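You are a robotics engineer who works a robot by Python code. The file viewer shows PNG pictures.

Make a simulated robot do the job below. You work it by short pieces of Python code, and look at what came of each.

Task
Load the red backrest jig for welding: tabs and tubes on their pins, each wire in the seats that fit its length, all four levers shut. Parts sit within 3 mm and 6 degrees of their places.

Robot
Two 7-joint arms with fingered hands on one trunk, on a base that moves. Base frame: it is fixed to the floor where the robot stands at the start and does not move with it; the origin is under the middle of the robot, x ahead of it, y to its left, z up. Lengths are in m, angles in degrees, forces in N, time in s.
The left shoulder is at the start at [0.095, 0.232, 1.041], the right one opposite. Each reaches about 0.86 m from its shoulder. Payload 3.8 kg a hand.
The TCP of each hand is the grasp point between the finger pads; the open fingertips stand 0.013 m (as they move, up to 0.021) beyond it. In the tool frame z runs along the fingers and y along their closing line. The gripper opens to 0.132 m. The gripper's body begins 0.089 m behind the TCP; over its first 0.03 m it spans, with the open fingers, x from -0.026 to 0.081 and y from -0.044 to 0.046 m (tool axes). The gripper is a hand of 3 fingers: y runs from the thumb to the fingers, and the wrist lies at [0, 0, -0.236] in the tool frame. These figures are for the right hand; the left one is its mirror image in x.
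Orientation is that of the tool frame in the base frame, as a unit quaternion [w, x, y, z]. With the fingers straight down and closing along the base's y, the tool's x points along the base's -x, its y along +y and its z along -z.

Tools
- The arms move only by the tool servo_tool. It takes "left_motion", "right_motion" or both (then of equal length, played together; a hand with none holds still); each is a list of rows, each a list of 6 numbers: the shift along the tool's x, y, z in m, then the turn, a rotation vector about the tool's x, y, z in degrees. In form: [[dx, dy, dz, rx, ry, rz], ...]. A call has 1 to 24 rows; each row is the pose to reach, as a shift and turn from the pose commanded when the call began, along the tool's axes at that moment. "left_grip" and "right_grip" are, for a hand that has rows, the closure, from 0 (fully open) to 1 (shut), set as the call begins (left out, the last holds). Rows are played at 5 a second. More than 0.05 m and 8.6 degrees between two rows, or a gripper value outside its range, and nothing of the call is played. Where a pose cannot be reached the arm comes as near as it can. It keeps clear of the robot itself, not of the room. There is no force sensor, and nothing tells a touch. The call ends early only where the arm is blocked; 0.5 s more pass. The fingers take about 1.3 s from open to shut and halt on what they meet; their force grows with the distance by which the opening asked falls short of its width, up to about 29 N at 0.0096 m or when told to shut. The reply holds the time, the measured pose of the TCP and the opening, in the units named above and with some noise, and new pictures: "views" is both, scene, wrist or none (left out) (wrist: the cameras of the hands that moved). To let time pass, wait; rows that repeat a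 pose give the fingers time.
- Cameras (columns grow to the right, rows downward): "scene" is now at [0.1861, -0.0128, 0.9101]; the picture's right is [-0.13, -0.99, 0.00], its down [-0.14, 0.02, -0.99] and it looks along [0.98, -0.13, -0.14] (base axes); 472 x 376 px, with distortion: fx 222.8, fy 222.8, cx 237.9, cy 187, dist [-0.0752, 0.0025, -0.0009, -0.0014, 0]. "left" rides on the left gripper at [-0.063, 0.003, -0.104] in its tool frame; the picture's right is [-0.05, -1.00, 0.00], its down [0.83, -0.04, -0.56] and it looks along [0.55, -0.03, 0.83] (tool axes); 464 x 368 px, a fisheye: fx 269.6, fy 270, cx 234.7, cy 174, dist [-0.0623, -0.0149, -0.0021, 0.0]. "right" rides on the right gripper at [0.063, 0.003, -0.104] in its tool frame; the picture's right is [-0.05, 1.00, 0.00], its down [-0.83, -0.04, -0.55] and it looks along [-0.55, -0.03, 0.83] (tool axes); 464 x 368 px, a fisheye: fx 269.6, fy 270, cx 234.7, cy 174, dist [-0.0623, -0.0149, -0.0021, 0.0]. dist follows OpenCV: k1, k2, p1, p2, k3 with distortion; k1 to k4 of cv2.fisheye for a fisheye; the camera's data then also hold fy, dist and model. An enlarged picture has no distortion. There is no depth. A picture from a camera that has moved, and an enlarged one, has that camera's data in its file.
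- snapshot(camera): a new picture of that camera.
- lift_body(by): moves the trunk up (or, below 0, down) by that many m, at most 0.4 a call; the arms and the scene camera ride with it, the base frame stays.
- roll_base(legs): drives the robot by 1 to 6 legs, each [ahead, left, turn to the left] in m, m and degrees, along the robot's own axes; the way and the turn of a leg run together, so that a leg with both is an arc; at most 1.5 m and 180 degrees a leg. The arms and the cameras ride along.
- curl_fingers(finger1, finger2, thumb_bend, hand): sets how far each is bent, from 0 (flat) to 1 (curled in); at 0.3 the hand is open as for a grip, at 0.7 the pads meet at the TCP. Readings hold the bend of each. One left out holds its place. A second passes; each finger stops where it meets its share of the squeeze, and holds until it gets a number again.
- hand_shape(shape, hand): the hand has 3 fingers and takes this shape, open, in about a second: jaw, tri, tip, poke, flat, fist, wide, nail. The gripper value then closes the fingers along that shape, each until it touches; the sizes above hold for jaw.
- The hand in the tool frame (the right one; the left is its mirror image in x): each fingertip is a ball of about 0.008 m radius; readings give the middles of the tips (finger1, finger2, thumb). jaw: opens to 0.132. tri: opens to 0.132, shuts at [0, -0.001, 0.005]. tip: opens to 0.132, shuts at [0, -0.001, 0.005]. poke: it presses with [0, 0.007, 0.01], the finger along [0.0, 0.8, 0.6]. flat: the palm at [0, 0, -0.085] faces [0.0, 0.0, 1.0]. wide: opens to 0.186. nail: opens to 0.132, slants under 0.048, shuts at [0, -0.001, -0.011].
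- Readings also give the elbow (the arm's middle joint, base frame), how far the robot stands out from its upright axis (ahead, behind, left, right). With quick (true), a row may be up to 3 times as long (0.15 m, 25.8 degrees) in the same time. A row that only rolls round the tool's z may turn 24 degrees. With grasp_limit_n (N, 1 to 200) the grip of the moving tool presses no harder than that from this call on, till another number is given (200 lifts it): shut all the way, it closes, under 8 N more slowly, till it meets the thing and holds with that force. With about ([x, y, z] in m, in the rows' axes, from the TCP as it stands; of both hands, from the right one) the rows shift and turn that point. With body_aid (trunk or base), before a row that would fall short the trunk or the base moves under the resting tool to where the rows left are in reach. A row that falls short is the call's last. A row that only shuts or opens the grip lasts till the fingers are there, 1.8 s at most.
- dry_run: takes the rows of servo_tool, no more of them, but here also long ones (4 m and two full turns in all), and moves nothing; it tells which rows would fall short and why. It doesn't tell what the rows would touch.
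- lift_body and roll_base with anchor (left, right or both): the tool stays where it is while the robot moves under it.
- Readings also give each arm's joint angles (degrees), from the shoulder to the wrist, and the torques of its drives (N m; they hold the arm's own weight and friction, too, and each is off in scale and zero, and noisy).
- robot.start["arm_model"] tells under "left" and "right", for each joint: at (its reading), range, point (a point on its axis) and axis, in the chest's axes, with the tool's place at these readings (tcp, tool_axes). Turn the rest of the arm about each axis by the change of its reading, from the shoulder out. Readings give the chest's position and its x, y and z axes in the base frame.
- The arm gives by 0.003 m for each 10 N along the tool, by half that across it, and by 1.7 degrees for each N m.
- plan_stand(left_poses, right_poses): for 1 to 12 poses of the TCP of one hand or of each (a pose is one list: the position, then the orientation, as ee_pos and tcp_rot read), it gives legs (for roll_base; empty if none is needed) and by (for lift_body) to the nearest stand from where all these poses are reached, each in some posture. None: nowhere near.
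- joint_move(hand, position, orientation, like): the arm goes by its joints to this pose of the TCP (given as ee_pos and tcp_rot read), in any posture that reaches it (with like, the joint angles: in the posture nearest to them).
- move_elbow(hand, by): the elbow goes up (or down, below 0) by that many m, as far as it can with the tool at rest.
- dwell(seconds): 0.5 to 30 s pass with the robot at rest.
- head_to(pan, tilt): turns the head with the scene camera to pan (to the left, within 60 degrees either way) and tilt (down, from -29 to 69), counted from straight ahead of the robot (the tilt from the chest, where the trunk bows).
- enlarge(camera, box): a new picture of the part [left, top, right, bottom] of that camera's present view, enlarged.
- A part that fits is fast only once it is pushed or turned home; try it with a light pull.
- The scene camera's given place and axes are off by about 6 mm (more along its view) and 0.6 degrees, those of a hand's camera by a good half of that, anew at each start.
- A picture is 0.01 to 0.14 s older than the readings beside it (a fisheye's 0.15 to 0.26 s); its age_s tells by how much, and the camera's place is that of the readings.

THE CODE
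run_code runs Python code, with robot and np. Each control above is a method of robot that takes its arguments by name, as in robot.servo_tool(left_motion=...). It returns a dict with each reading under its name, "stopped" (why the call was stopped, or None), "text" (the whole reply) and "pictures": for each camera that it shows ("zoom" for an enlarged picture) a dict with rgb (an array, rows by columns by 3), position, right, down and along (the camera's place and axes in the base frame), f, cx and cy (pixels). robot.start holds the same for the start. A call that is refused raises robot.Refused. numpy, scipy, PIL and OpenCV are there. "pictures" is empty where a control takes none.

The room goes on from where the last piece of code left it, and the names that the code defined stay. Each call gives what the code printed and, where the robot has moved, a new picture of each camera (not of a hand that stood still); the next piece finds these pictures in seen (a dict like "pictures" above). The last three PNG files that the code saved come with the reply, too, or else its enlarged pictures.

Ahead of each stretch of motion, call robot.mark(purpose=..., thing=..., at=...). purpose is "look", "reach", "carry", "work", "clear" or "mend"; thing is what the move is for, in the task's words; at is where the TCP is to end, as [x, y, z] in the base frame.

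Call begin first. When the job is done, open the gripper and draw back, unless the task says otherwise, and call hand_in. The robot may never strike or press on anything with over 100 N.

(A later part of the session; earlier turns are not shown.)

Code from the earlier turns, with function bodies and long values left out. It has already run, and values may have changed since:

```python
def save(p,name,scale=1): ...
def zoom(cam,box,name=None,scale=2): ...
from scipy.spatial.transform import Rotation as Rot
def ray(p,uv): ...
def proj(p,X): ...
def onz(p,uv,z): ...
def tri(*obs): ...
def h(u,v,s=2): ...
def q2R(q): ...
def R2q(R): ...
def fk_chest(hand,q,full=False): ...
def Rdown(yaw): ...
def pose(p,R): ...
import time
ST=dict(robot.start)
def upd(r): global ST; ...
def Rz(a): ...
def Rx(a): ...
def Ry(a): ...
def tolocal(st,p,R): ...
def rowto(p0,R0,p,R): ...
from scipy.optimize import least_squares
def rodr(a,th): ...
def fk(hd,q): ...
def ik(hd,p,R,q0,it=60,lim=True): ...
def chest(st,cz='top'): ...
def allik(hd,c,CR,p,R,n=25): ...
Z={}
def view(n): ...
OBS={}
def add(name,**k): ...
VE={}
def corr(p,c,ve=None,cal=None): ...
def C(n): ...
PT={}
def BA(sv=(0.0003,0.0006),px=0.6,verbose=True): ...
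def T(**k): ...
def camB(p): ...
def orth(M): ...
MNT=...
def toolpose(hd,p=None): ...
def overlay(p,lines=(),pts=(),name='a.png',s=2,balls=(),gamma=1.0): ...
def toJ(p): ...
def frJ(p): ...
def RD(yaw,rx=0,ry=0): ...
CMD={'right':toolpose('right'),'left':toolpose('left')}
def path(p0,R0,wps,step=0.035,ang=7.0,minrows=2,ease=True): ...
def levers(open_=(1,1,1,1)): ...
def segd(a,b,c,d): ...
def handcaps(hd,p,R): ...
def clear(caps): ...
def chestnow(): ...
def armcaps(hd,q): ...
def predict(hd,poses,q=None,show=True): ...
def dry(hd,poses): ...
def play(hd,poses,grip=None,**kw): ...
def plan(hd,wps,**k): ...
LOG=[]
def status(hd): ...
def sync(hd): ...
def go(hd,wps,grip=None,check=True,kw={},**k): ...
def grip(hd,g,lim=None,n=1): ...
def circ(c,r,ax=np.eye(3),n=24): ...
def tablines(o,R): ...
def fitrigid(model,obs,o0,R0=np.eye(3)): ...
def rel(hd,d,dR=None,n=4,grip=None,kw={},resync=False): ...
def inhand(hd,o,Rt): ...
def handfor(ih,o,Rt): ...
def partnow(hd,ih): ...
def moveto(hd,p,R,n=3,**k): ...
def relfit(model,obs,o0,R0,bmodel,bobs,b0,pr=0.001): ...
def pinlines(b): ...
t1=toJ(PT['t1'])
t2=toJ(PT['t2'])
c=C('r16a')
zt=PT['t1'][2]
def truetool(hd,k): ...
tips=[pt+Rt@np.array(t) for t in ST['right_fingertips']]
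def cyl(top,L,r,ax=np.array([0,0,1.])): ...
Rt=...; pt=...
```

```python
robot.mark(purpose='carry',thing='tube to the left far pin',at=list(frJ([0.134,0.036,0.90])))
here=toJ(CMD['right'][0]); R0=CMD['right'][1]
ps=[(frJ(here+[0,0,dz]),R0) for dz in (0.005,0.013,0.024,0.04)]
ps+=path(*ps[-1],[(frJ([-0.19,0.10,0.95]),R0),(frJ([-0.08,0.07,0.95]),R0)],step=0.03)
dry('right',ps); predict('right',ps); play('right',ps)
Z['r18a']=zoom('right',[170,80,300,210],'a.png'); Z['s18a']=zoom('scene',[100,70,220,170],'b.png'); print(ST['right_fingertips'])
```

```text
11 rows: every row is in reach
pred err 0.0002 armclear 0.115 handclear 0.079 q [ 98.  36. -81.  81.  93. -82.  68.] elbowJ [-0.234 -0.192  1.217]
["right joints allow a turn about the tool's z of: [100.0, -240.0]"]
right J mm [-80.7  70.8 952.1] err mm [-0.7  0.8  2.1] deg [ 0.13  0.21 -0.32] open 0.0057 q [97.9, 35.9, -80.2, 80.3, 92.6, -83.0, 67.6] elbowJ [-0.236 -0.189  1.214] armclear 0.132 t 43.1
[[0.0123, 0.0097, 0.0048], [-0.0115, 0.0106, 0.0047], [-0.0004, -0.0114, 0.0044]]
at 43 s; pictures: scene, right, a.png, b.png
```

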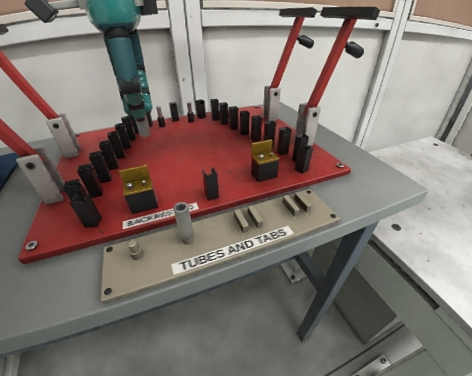

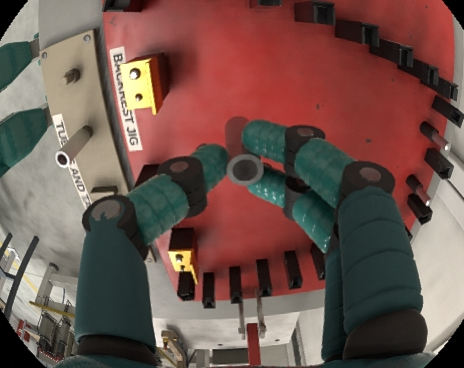

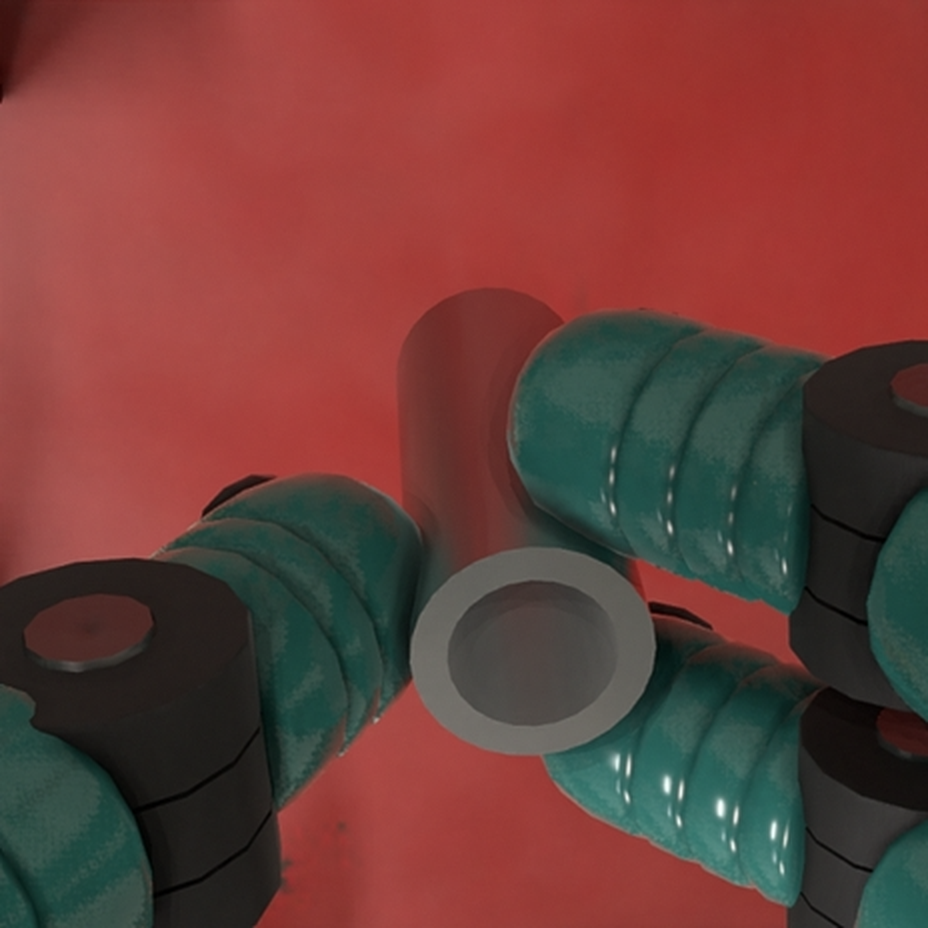

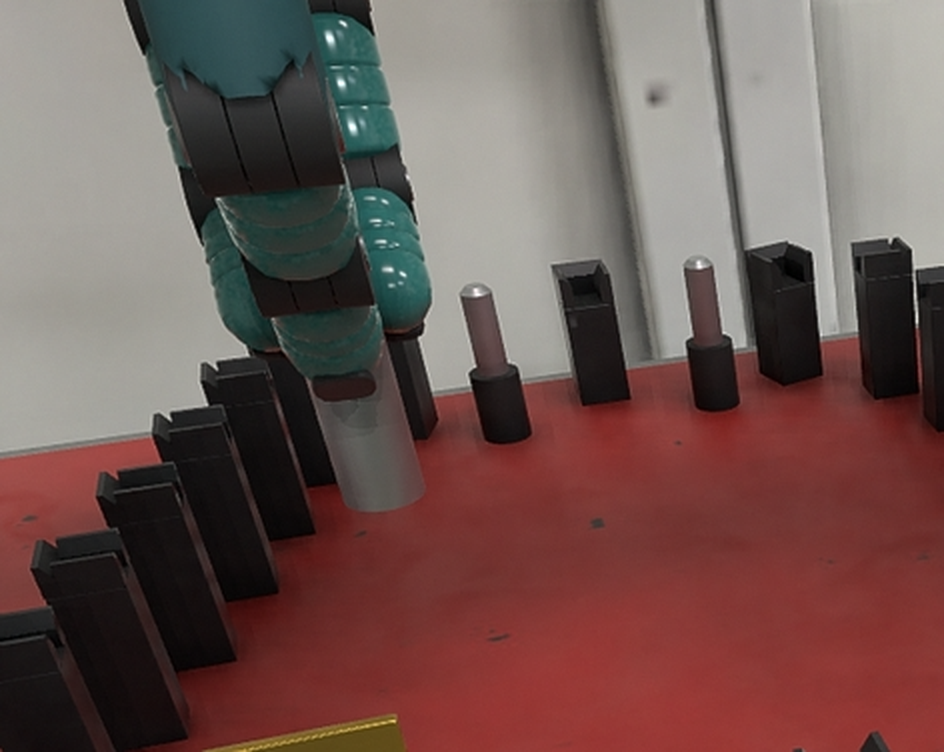

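```python
Z['r18']=seen['right']; Z['s18']=seen['scene']
def zg(cam,box,key,name,gamma=0.6):
    Z[key]=zoom(cam,box); overlay(Z[key],name=name,gamma=gamma)
zg('right',[240,0,400,80],'r18b','a.png'); zg('right',[370,30,464,230],'r18c','b.png'); zg('right',[160,215,330,320],'r18d','c.png')
```

```text
at 43 s; pictures: a.png, b.png, c.png
```

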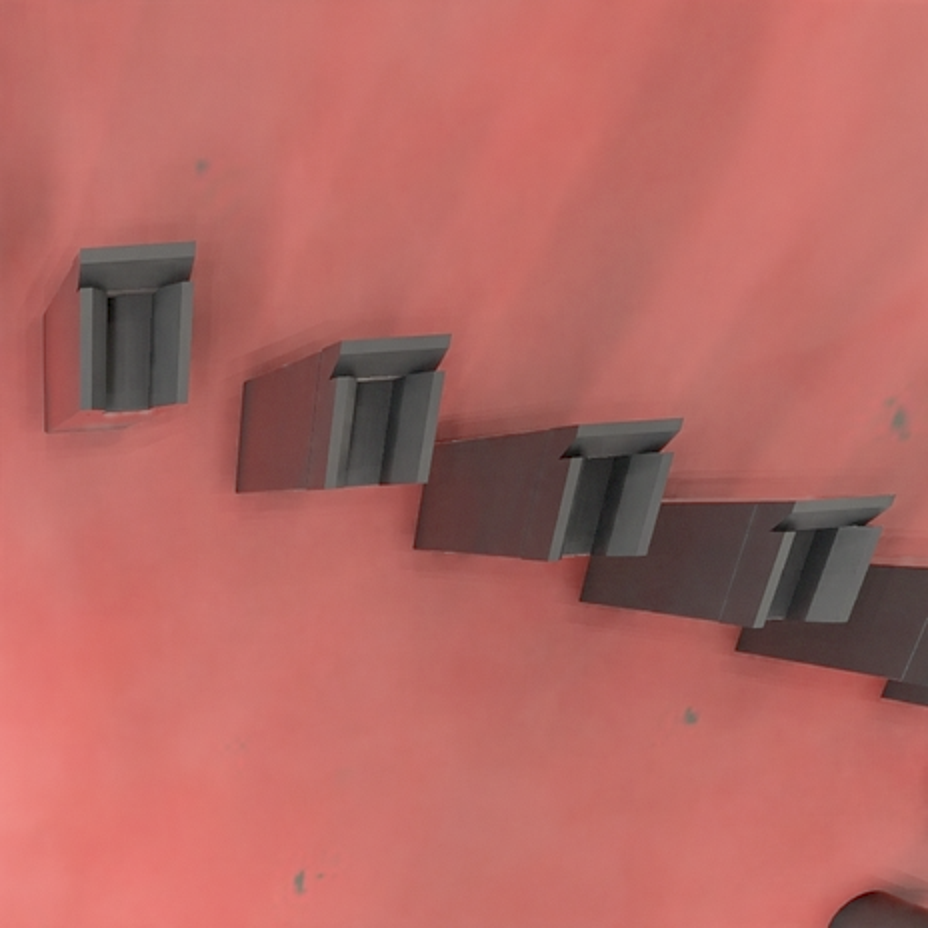

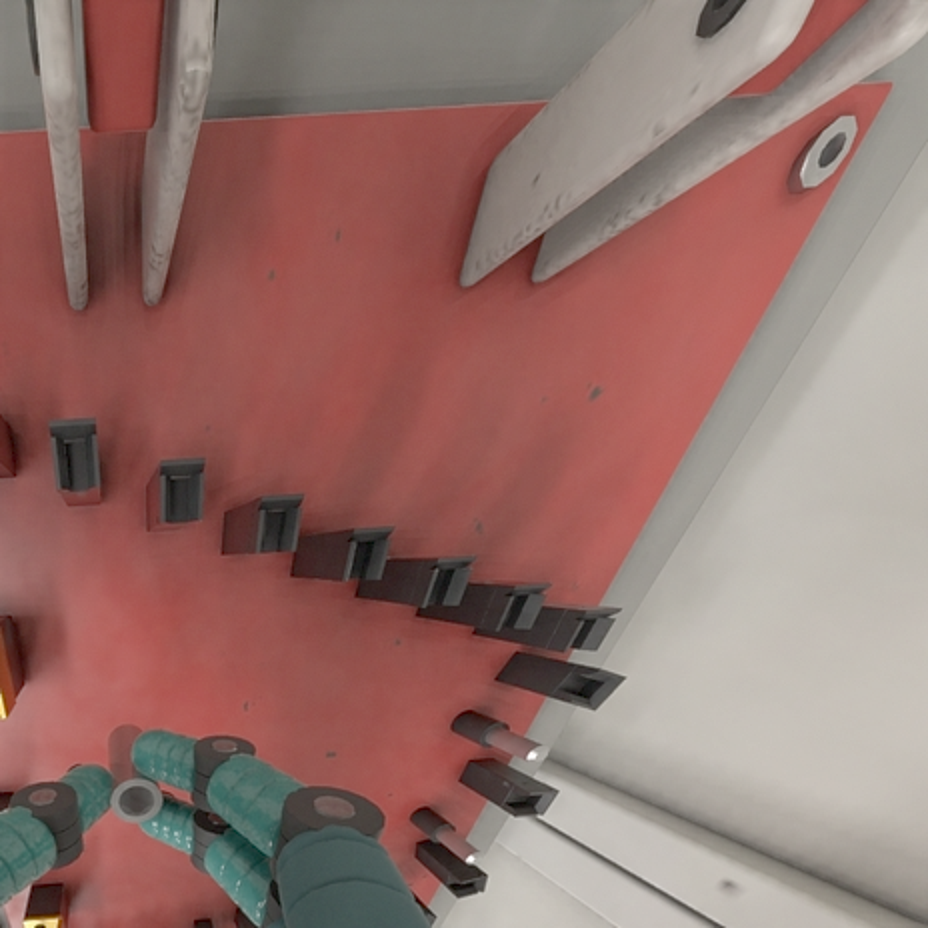

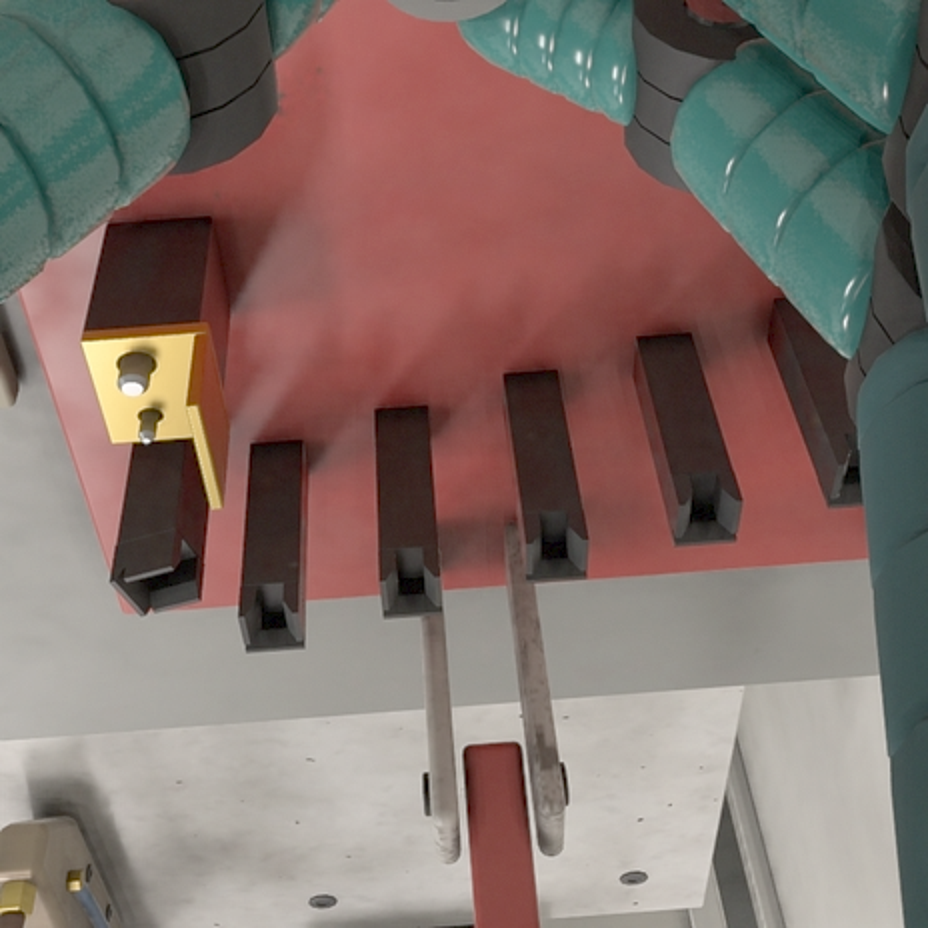

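```python
zg('scene',[55,135,125,230],'s18b','a.png'); zg('scene',[270,115,325,180],'s18c','b.png'); zg('scene',[188,160,233,205],'s18d','c.png')
```

```text
at 43 s; pictures: a.png, b.png, c.png
```

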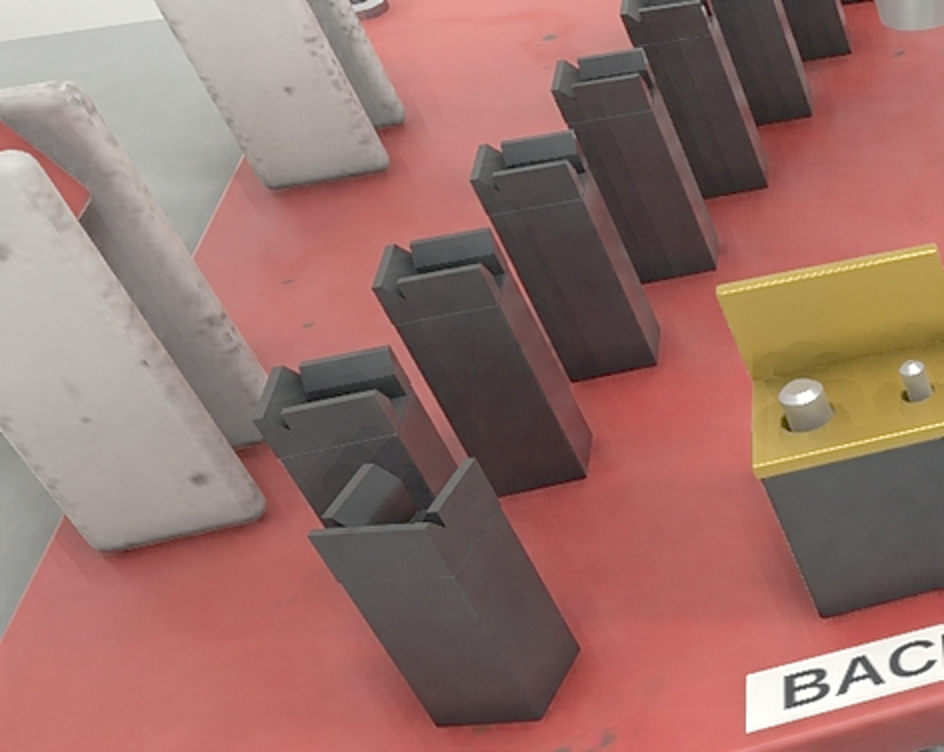

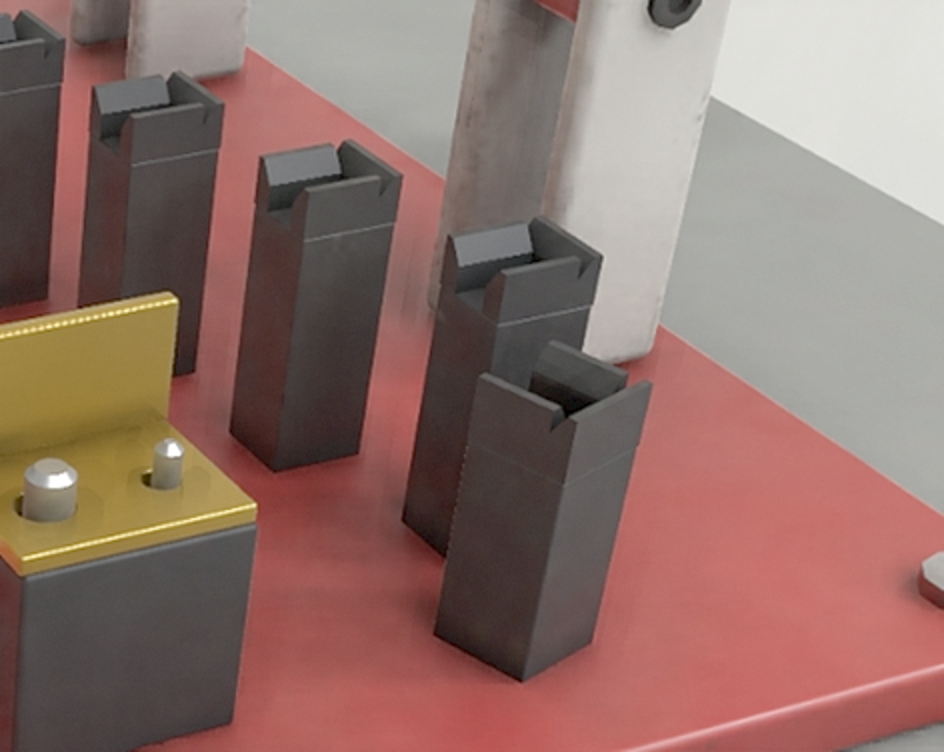

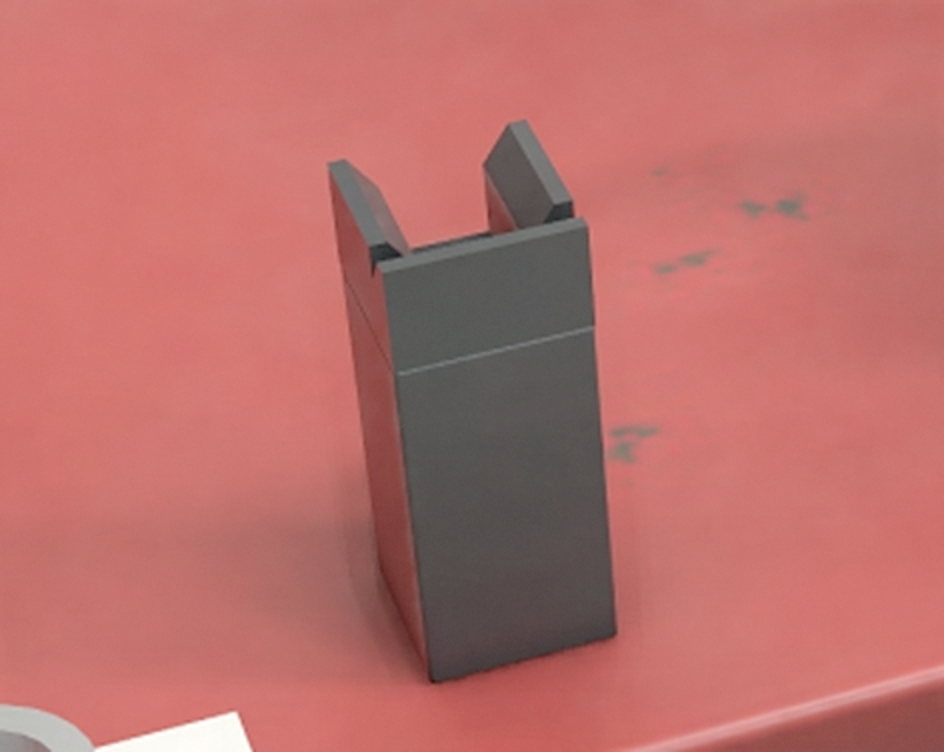

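```python
Z['l18']=robot.snapshot(camera='left')['pictures']['left']
Z['l18a']=zoom('left',[75,0,265,140],'a.png'); Z['l18b']=zoom('left',[280,20,450,170],'b.png')
def leg(target):
    x,y,hd=ST['robot x, y, heading']; turn=target[2]-hd; a=np.radians(turn)/2
    d=Rz(-hd-turn/2)@np.array([target[0]-x,target[1]-y,0])/(np.sinc(a/np.pi)); return [float(d[0]),float(d[1]),float(turn)]
lg=leg((0.29,-0.285,20)); print(lg)
robot.mark(purpose='carry',thing='tube to the left far pin',at=list(frJ([0.134,0.036,0.90])))
r=upd(robot.roll_base(legs=[lg],anchor='right')); print(r['text'])
sync('right'); status('right'); sync('left'); status('left');
```

```text
[0.0610292820363052, -0.05469944110529496, 20.6]
clock: 46.9
left_ee_pos: [0.6929, 0.1405, 1.2132]
left_tcp_rot: [0.001, -0.172, 0.985, 0.001]
left_opening: 0.1318
left_shape: jaw
left_bend: [0.3, 0.3, 0.3]
left_fingertips: [[-0.0113, 0.0734, 0.0051], [0.0118, 0.0739, 0.0056], [-0.0001, -0.0748, 0.0038]]
left_joint angles: [127.0, -1.3, 96.6, 65.4, -100.6, -114.9, 48.7]
left_joint torques: [17.19, 4.17, -6.02, -1.33, -0.06, 0.09, 0.12]
left_elbow: [0.5409, -0.0815, 1.3183]
right_ee_pos: [0.7354, -0.2884, 0.9492]
right_tcp_rot: [0.017, 0.728, 0.685, 0.016]
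right_opening: 0.0054
right_shape: jaw
right_bend: [0.69, 0.68, 0.68]
right_fingertips: [[0.0123, 0.0097, 0.0048], [-0.0115, 0.0106, 0.0047], [-0.0004, -0.0114, 0.0044]]
right_joint angles: [93.8, 60.8, -80.7, 114.1, 91.6, -81.0, 96.6]
right_joint torques: [14.68, 3.49, 6.92, -0.64, 0.03, 0.03, 0.02]
right_elbow: [0.7083, -0.5803, 1.233]
trunk travel left (down, up): [-0.475, 0.007]
robot x, y, heading: [0.2858, -0.289, 19.9]
stands out: [0.612, 0.28, 0.345, 0.491]
chest position: [0.2771, -0.289, 1.1781]
chest axes: [[0.9286, 0.3368, -0.156], [-0.341, 0.9401, 0.0002], [0.1467, 0.053, 0.9878]]
head pan, tilt: [-24.9, 38.0]
right J mm [-80.4  71.4 950.9] err mm [0. 0. 0.] deg [0. 0. 0.] open 0.0054 q [93.8, 60.8, -80.7, 114.1, 91.6, -81.0, 96.6] elbowJ [-0.092 -0.221  1.233] armclear 0.105 t 46.9
left J mm [-146.5  497.3 1213.1] err mm [0. 0. 0.] deg [0. 0. 0.] open 0.1318 q [127.0, -1.3, 96.6, 65.4, -100.6, -114.9, 48.7] elbowJ [-0.287  0.268  1.318] armclear 0.233 t 46.9
at 47 s; pictures: scene, left, a.png, b.png
```

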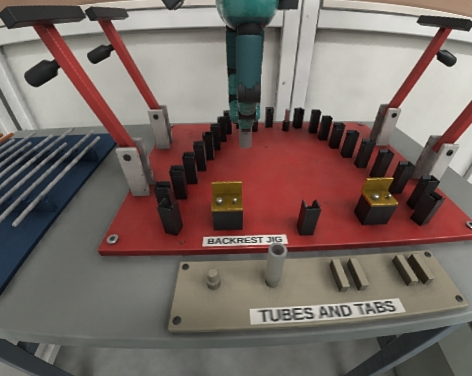

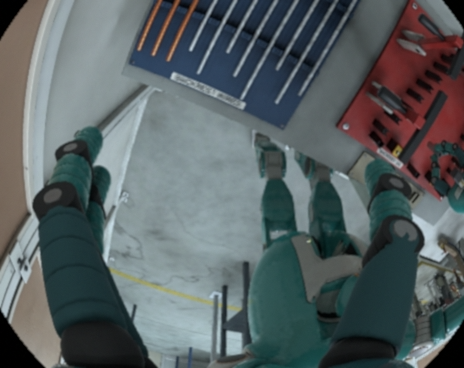

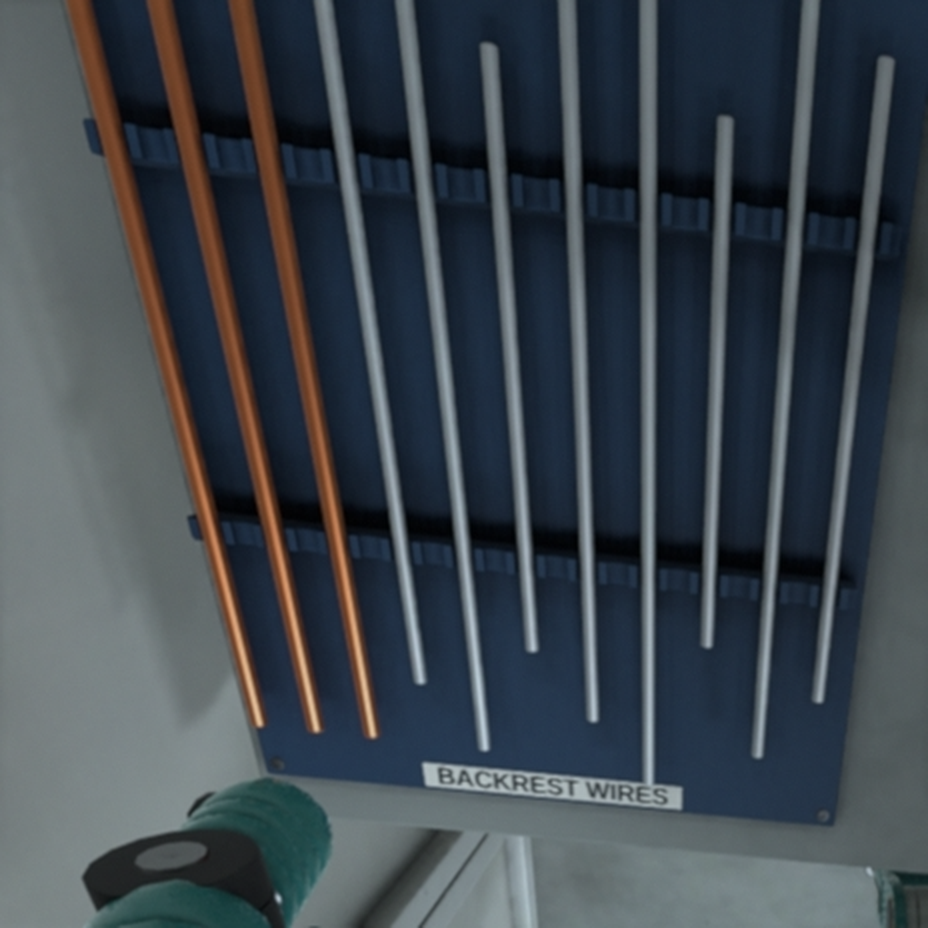

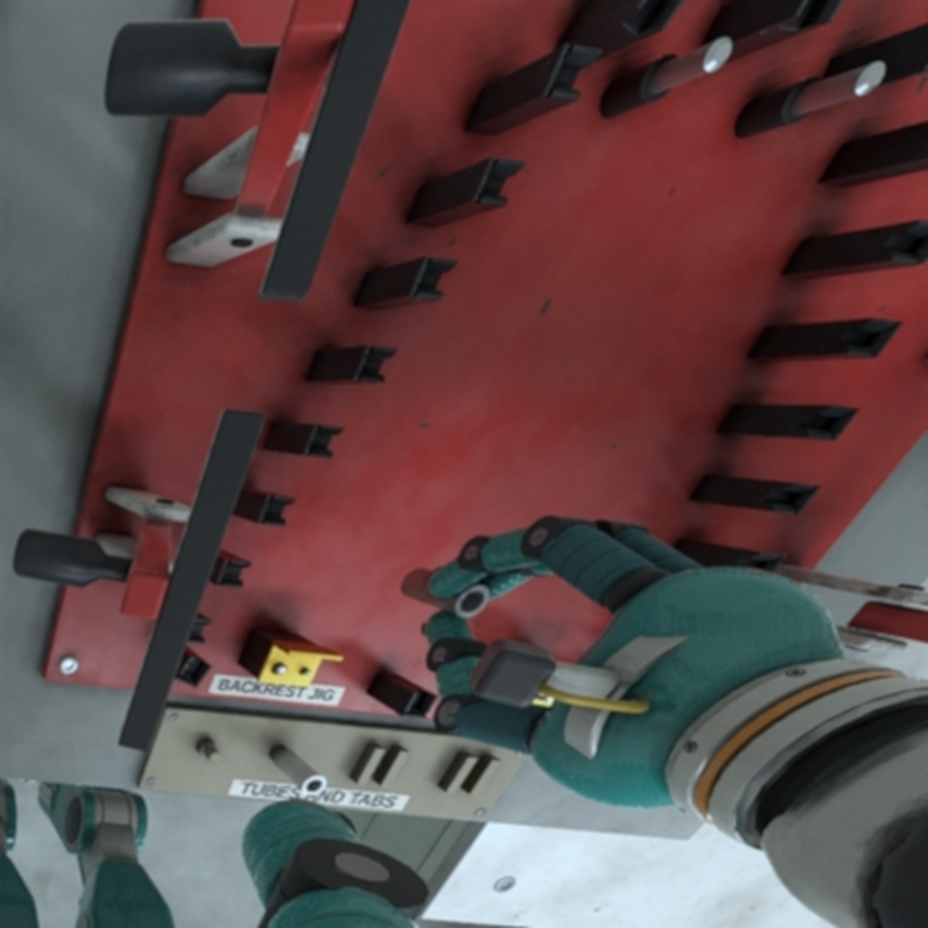

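```python
Z['s19']=seen['scene']; Z['l19']=seen['left']
Z['s19a']=zoom('scene',[215,95,305,165],'a.png'); Z['l19a']=zoom('left',[120,0,370,140],'b.png'); Z['s19b']=zoom('scene',[95,140,300,335],'c.png'); Z['r19a']=zoom('right',[170,80,300,210])
```

```text
at 47 s; pictures: a.png, b.png, c.png
```

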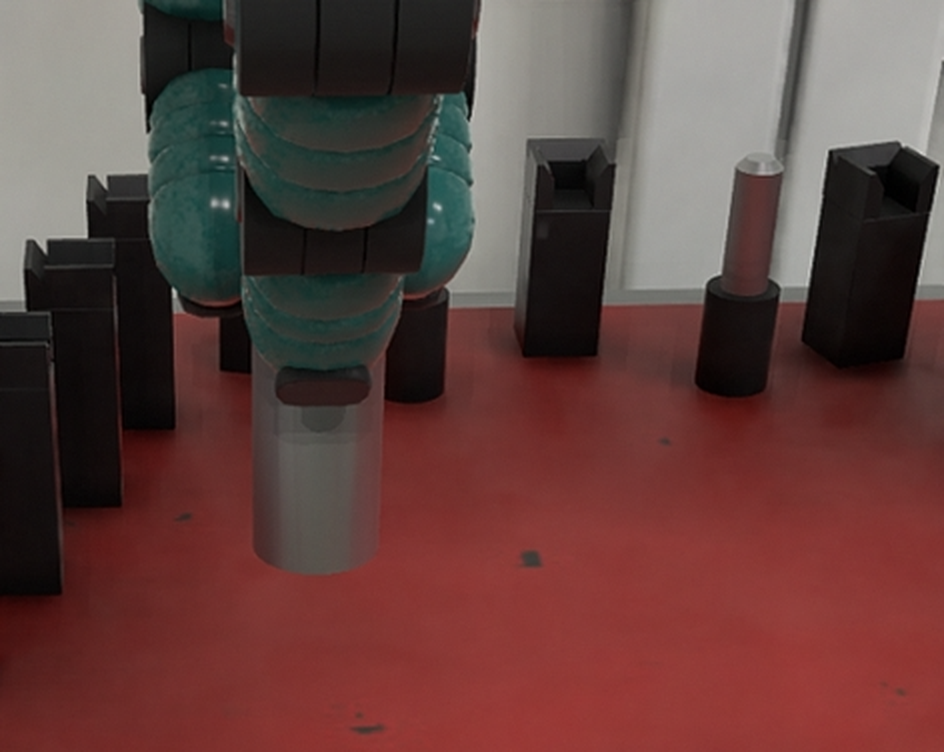

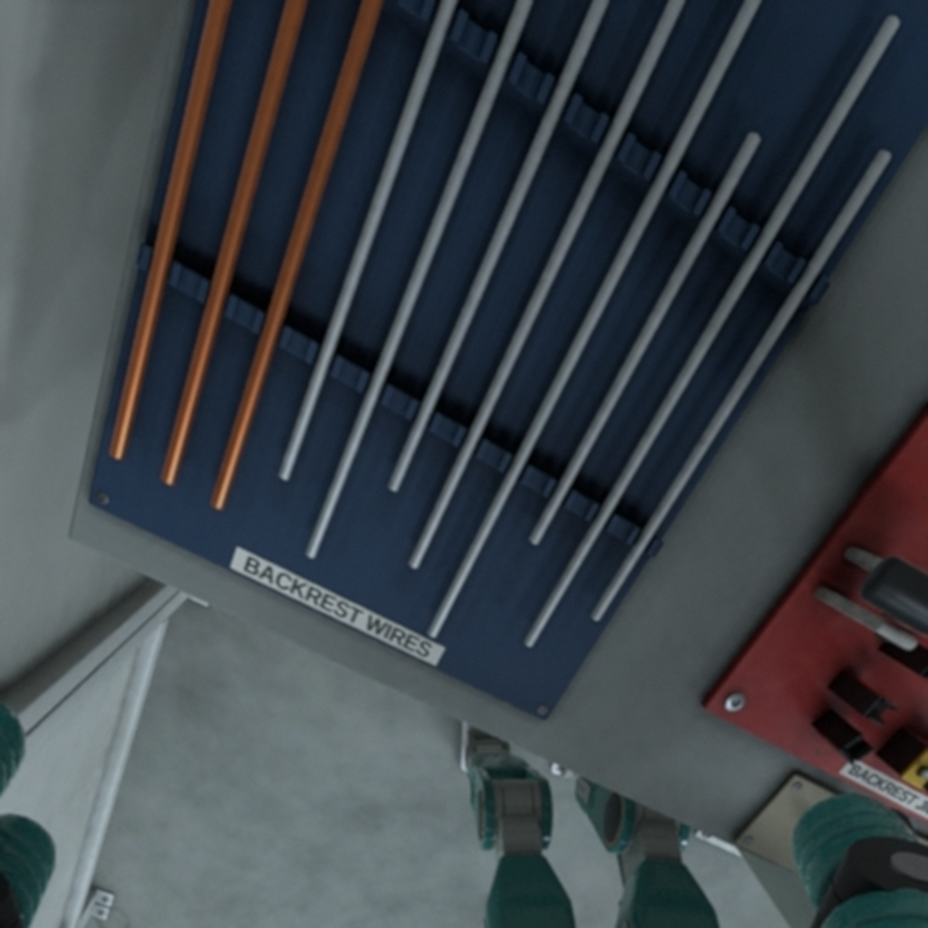

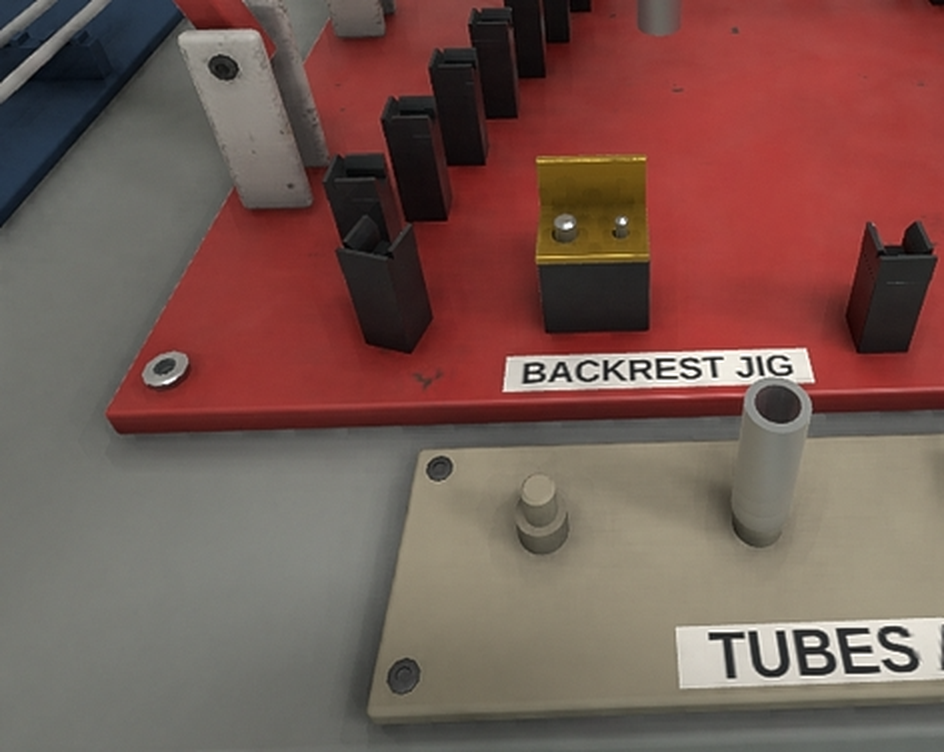

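```python
def addm(k,**d):
    for n,uv in d.items(): add(n,**{k:uv})
addm('s19b',rsFL=(165,367),trBL=(439,467),trFL=(403,675),t2=(777,403),bolt1=(223,67),pLb=(564,222),pLs=(622,220),spot=(735,31))
addm('s19a',tpR=(760,157),spot=(531,559))
addm('l18a',wn0=(819,701),wn1=(758,756),wn2=(707,646),wn3=(648,782),wn4=(592,719),wn5=(531,650),wn6=(484,748),wn7=(420,682),wn8=(373,736),wn9=(317,730),wn10=(259,724),wf0=(886,59),wf2=(725,118),wf5=(488,45),bFR=(823,816),bFL=(278,764))
addm('l19a',wn0=(597,619),wn1=(530,645),wn2=(536,542),wn3=(433,636),wn4=(415,567),wn5=(394,489),wn6=(311,556),wn7=(284,478),wn8=(218,508),wn9=(168,483),wn10=(117,458),wf0=(885,154),wf1=(894,19),wf2=(754,135),rsFL=(735,703),bFR=(542,711),bFL=(103,498),trBL=(797,785),trFL=(750,842))
addm('l18b',rsFL=(68,665),trBL=(173,717),trFL=(151,781),t2=(315,785),trFR=(479,813),spot=(545,306),tpL=(717,55),tpR=(870,79),pLb=(281,670),bolt2=(241,242))
addm('zD',bFR=(143,112),wf8=(571,742),wf9=(632,742),wf10=(692,743)); addm('zC',bFR=(855,494),wf8=(491,234),wf9=(440,238),wf10=(390,241),wn8=(184,489),wn9=(91,499))
addm('s18a',tpL=(474,287),tpR=(696,260),spot=(598,523)); addm('r18c',tpL=(533,755),tpR=(470,859),rsBL=(833,150),spot=(331,754)); addm('r18d',pRb=(134,386),pRs=(147,440))
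for k in ['bRNL','bRFL','bRNR']: OBS.pop(k,None)
t0=time.time(); BA(sv=(0.0008,0.001)); print(time.time()-t0)
for k in PT: print(k,(toJ(PT[k])*1e3).round(1),end='; ')
print([round(float(np.linalg.norm(PT['wn%d'%i]-PT['wf%d'%i])),4) for i in range(11)])
```

```text
cost 87.2 rms 0.32 worst [('pRs', 'r18d', array([-0.2, -1.4])), ('tpR', 'r18c', array([1.3, 0.1])), ('trFR', 'l18b', array([ 0.9, -0.8])), ('tpL', 'r18c', array([1.1, 0.3])), ('rsBL', 'r2c', array([0.5, 1. ]))]
s [ 2.2 -2.  -5.1] [-0.23 -0.22  0.37] +- [0.6 1.  0.9] [0.08 0.08 0.07]
r [-1.1  0.3  1.3] [ 0.27  0.14 -0.1 ] +- [0.6 0.8 1.1] [0.07 0.08 0.08]
l [-1.2 -2.2 -0. ] [ 0.13 -0.15 -0.05] +- [1.2 1.4 1.5] [0.12 0.1  0.1 ]
l18 [ 0.1 -0.2 -0.5] [0.01 0.01 0.05] | l19 [-0.   0.4  0.3] [ 0.01 -0.02 -0.05] | r0 [ 0.8  0.4 -0. ] [0.01 0.02 0.03] | r1 [-0.3 -0.2 -0.5] [-0.03  0.05 -0.01] | r11 [-0.2  0.  -0. ] [0. 0. 0.] | r16 [-0.1 -0.4 -0.2] [-0.01 -0.   -0.  ] | r18 [ 0.1  0.7 -1.7] [ 0.01 -0.03 -0.03] | r2 [-0.2 -0.5  0.3] [-0.03 -0.03  0.02] | r3 [-0.1  0.3  1.4] [-0.   -0.01 -0.  ] | r4 [ 1.  -0.2  0.5] [-0.01 -0.01  0.01] | r6 [-0.2 -0.5  0.2] [-0.01  0.   -0.  ] | r7 [ 0.4 -0.7  0.2] [-0.01 -0.    0.  ] | r8 [-0.5  1.1 -0.4] [ 0.01  0.01 -0.  ] | s0 [0.1 0.6 0.8] [ 0.01 -0.02 -0.04] | s1 [0.2 0.1 0.2] [ 0.01 -0.03  0.  ] | s11 [ 0.  -0.   0.1] [-0. -0. -0.] | s16 [ 0.1 -0.1  0.1] [-0. -0. -0.] | s18 [-0.1  0.  -0.3] [-0.    0.02 -0.  ] | s19 [-0.5 -0.2  0.1] [0.01 0.03 0.03] | s2 [-0.1 -0.3 -0.1] [-0.01  0.    0.03] | s3 [ 0.1 -0.4 -0. ] [ 0.01 -0.01  0.  ] | s4 [ 0.1 -0.1  0. ] [-0.01 -0.01 -0.01] | s5 [-0.1 -0.  -0.2] [0.   0.01 0.  ] | s9 [-0.4  0.3 -0.2] [ 0.01  0.01 -0.01] | 
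45.28194212913513
rsFL [-168.9  235.3  838.4]; rsFR [-168.7 -235.9  836.7]; rsBL [172.2 236.  838.5]; rsBR [ 171.5 -235.9  837.2]; trFL [-260.1  142.3  831.3]; trBL [-203.8  142.4  830.8]; trFR [-260.2 -142.1  830.1]; trBR [-203.8 -142.6  829.9]; bolt1 [-88.5 225.2 902.6]; bolt2 [ 55.5 225.3 902.9]; bolt3 [ -88.2 -226.1  901.3]; bolt4 [  55.7 -226.1  901.9]; t1 [-224.   110.2  885.2]; t2 [-224.2   50.3  885.3]; spot [ 58.6  19.  834.1]; pLb [-146.3  104.1  876.8]; pLs [-146.1   86.   876.7]; pRb [-146.   -85.9  876.3]; pRs [-146.2 -103.8  876.3]; tpL [138.1  35.9 883.4]; tpR [137.8 -36.1 883.8]; wn0 [-160.5  364.   854.2]; wf0 [ 83.1 364.1 855.1]; wn1 [-194.   393.7  854.2]; wf1 [117.2 394.  854.6]; wn2 [-137.9  423.6  854.3]; wf2 [ 61.1 423.8 854.9]; wn3 [-215.9  453.7  854.2]; wf3 [142.4 454.8 852.8]; wn4 [-182.5  483.3  854.2]; wf4 [106.1 483.5 855.4]; wn5 [-148.9  513.3  854.2]; wf5 [ 72.3 512.9 855.3]; wn6 [-204.8  543.2  854. ]; wf6 [130.9 544.7 853.2]; wn7 [-171.3  572.9  854.6]; wf7 [ 95.  572.9 855.3]; tBbig [-226.7  -96.5  844.1]; tBsm [-226.8 -114.5  844.2]; tAbig [-236.9  -41.5  846.5]; tAsm [-237.   -56.7  837. ]; bRNL [-156.1  -77.2  866.8]; bRFL [-130.5  -77.4  866.2]; bRNR [-155.6 -112.4  866.4]; wn8 [-203.2  602.3  856.1]; wn9 [-202.8  632.2  856.4]; wn10 [-203.   662.6  855.1]; bFR [-236.3  353.4  831.8]; bFL [-235.5  672.6  830.5]; wf8 [127.5 602.7 855.9]; wf9 [127.5 632.9 855.9]; wf10 [127.3 662.  856.6]; [0.2436, 0.3111, 0.1991, 0.3583, 0.2886, 0.2213, 0.3357, 0.2663, 0.3307, 0.3303, 0.3303]
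at 47 s; pictures: none, as the robot has not moved
```

```python
def dist2curve(u,curve):
    a=curve[:-1];b=curve[1:];v=b-a;t=np.clip(((u-a)*v).sum(1)/(v*v).sum(1),0,1);d=u-(a+t[:,None]*v);i=np.argmin((d*d).sum(1))
    return np.sign(v[i,0]*d[i,1]-v[i,1]*d[i,0])*np.linalg.norm(d[i])
def axB(ax):
    a=np.cross(ax,[0,1,0]);a/=np.linalg.norm(a);return np.stack([a,np.cross(ax,a)],1)
def fittube(top,bot,b0,cams=None):
    """top/bot: {pic:[uv on outer rim]}; returns bottom centre and axis in jig frame"""
    cm=cams or {k:C(k) for k in list(top)+list(bot)}
    def res(x):
        ax=np.array([x[3],x[4],1.]);ax/=np.linalg.norm(ax);o=[]
        for d,L in((top,0.045),(bot,0)):
            for k,l in d.items():
                cv=proj(cm[k],frJ(circ(x[:3]+ax*L,0.008,axB(ax),90))); o+=[dist2curve(np.array(h(*uv)),cv) for uv in l]
        return np.array(o)
    s=least_squares(res,np.r_[b0,0,0],x_scale=[1e-3]*3+[.02]*2); ax=np.array([s.x[3],s.x[4],1.]);ax/=np.linalg.norm(ax)
    print('tube bottom',(s.x[:3]*1e3).round(1),'lean deg',np.degrees(ax[:2]).round(1),'res',s.fun.round(1)); return s.x[:3],ax
b,ax=fittube({'r19a':[(411,652),(655,648),(533,546),(533,754)]},{'r19a':[(490,288),(398,372),(424,315)],'s19a':[(253,542),(380,542),(316,574)]},toJ(CMD['right'][0])+[0.004,0,-0.042])
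def Rax(ax): return Rot.align_vectors([ax],[[0,0,1.]])[0].as_matrix()
ihT=inhand('right',b,Rax(ax)); print(ihT[0])
overlay(C('r19a'),cyl(b+ax*.045,0.045,0.008,ax),name='a.png');overlay(C('s19a'),cyl(b+ax*.045,0.045,0.008,ax)+cyl(toJ(PT['tpR'])-[0,0,.002],0.024,0.0045)+cyl(toJ(PT['tpR'])-[0,0,.026],0.022,0.007),name='b.png')
tpL=toJ(PT['tpL']); tpR=toJ(PT['tpR'])
pt,Rt_=handfor(ihT,tpL+[0,0,0.005],np.eye(3))
ps=plan('right',[(frJ(toJ(pt)+[-0.03,0.004,0.016]),Rt_),(pt,Rt_)],step=0.035); dry('right',ps); predict('right',ps)
```

```text
tube bottom [-77.7  70.4 909.5] lean deg [0.3 0.5] res [ 0.7  0.7  0.4  1.   1.8 -0.5  1.1 -0.9  2.2 -0.6]
[-0.001   0.0008  0.0415]
8 rows: every row is in reach
pred err 0.0000 armclear 0.096 handclear 0.097 q [ 91.  52. -81.  62.  95. -80.  52.] elbowJ [-0.084 -0.179  1.2  ]
at 47 s; pictures: scene, a.png, b.png
```

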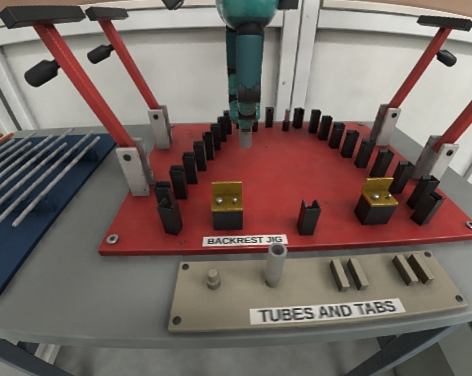

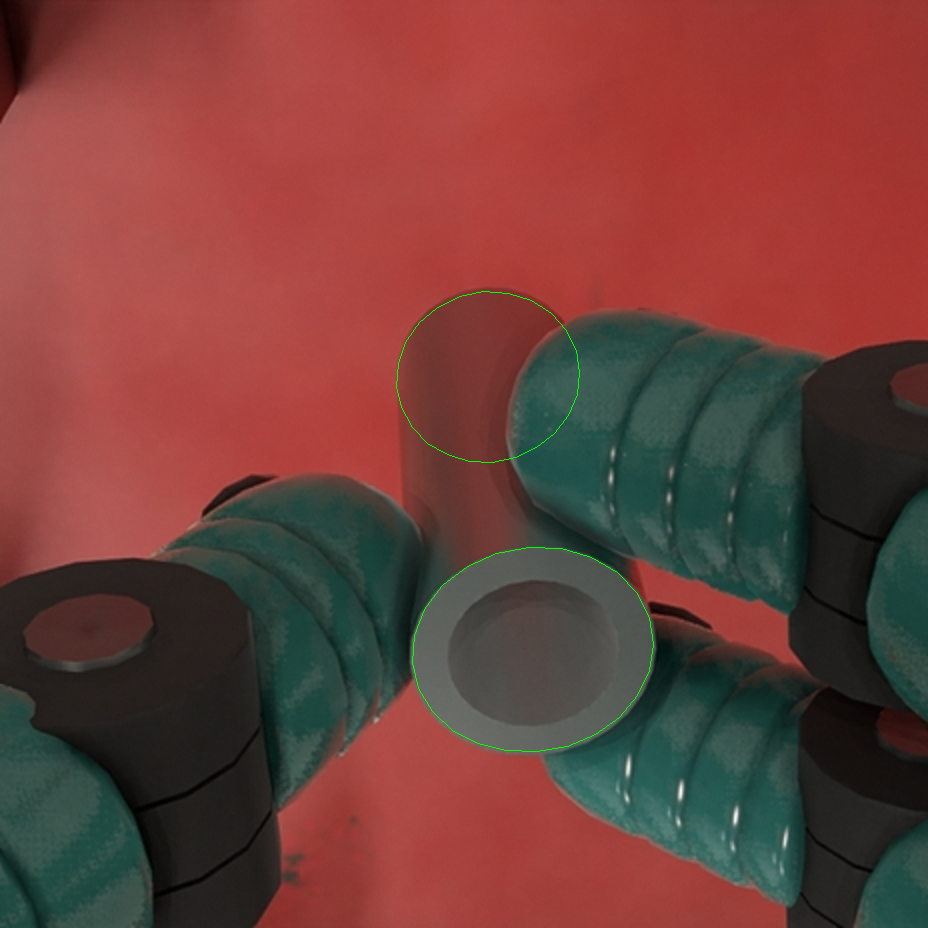

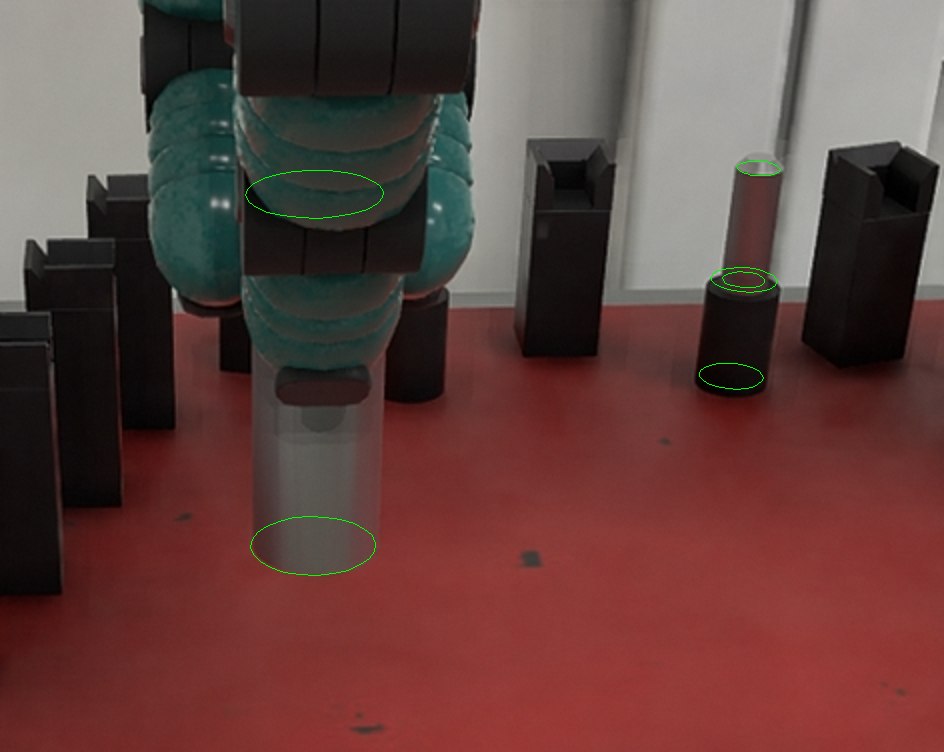

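```python
play('right',ps)
Z['r20a']=zoom('right',[200,75,270,145],'a.png'); u=proj(corr(robot.snapshot(camera='scene')['pictures']['scene'],'s'),PT['tpL']); print(u)
Z['s20a']=zoom('scene',[u[0]-22,u[1]-14,u[0]+22,u[1]+22],'b.png'); Z['r20b']=zoom('right',[170,80,300,210],'c.png')
```

```text
["right joints allow a turn about the tool's z of: [120.0, -220.0]"]
right J mm [134.1  36.9 931.5] err mm [-1.1  0.3  1.7] deg [0.07 0.2  0.01] open 0.0061 q [90.3, 51.6, -79.9, 61.7, 94.4, -81.0, 52.3] elbowJ [-0.085 -0.18   1.2  ] armclear 0.095 t 48.9
[255.0594 109.4112]
at 49 s; pictures: scene, right, a.png, b.png, c.png
```

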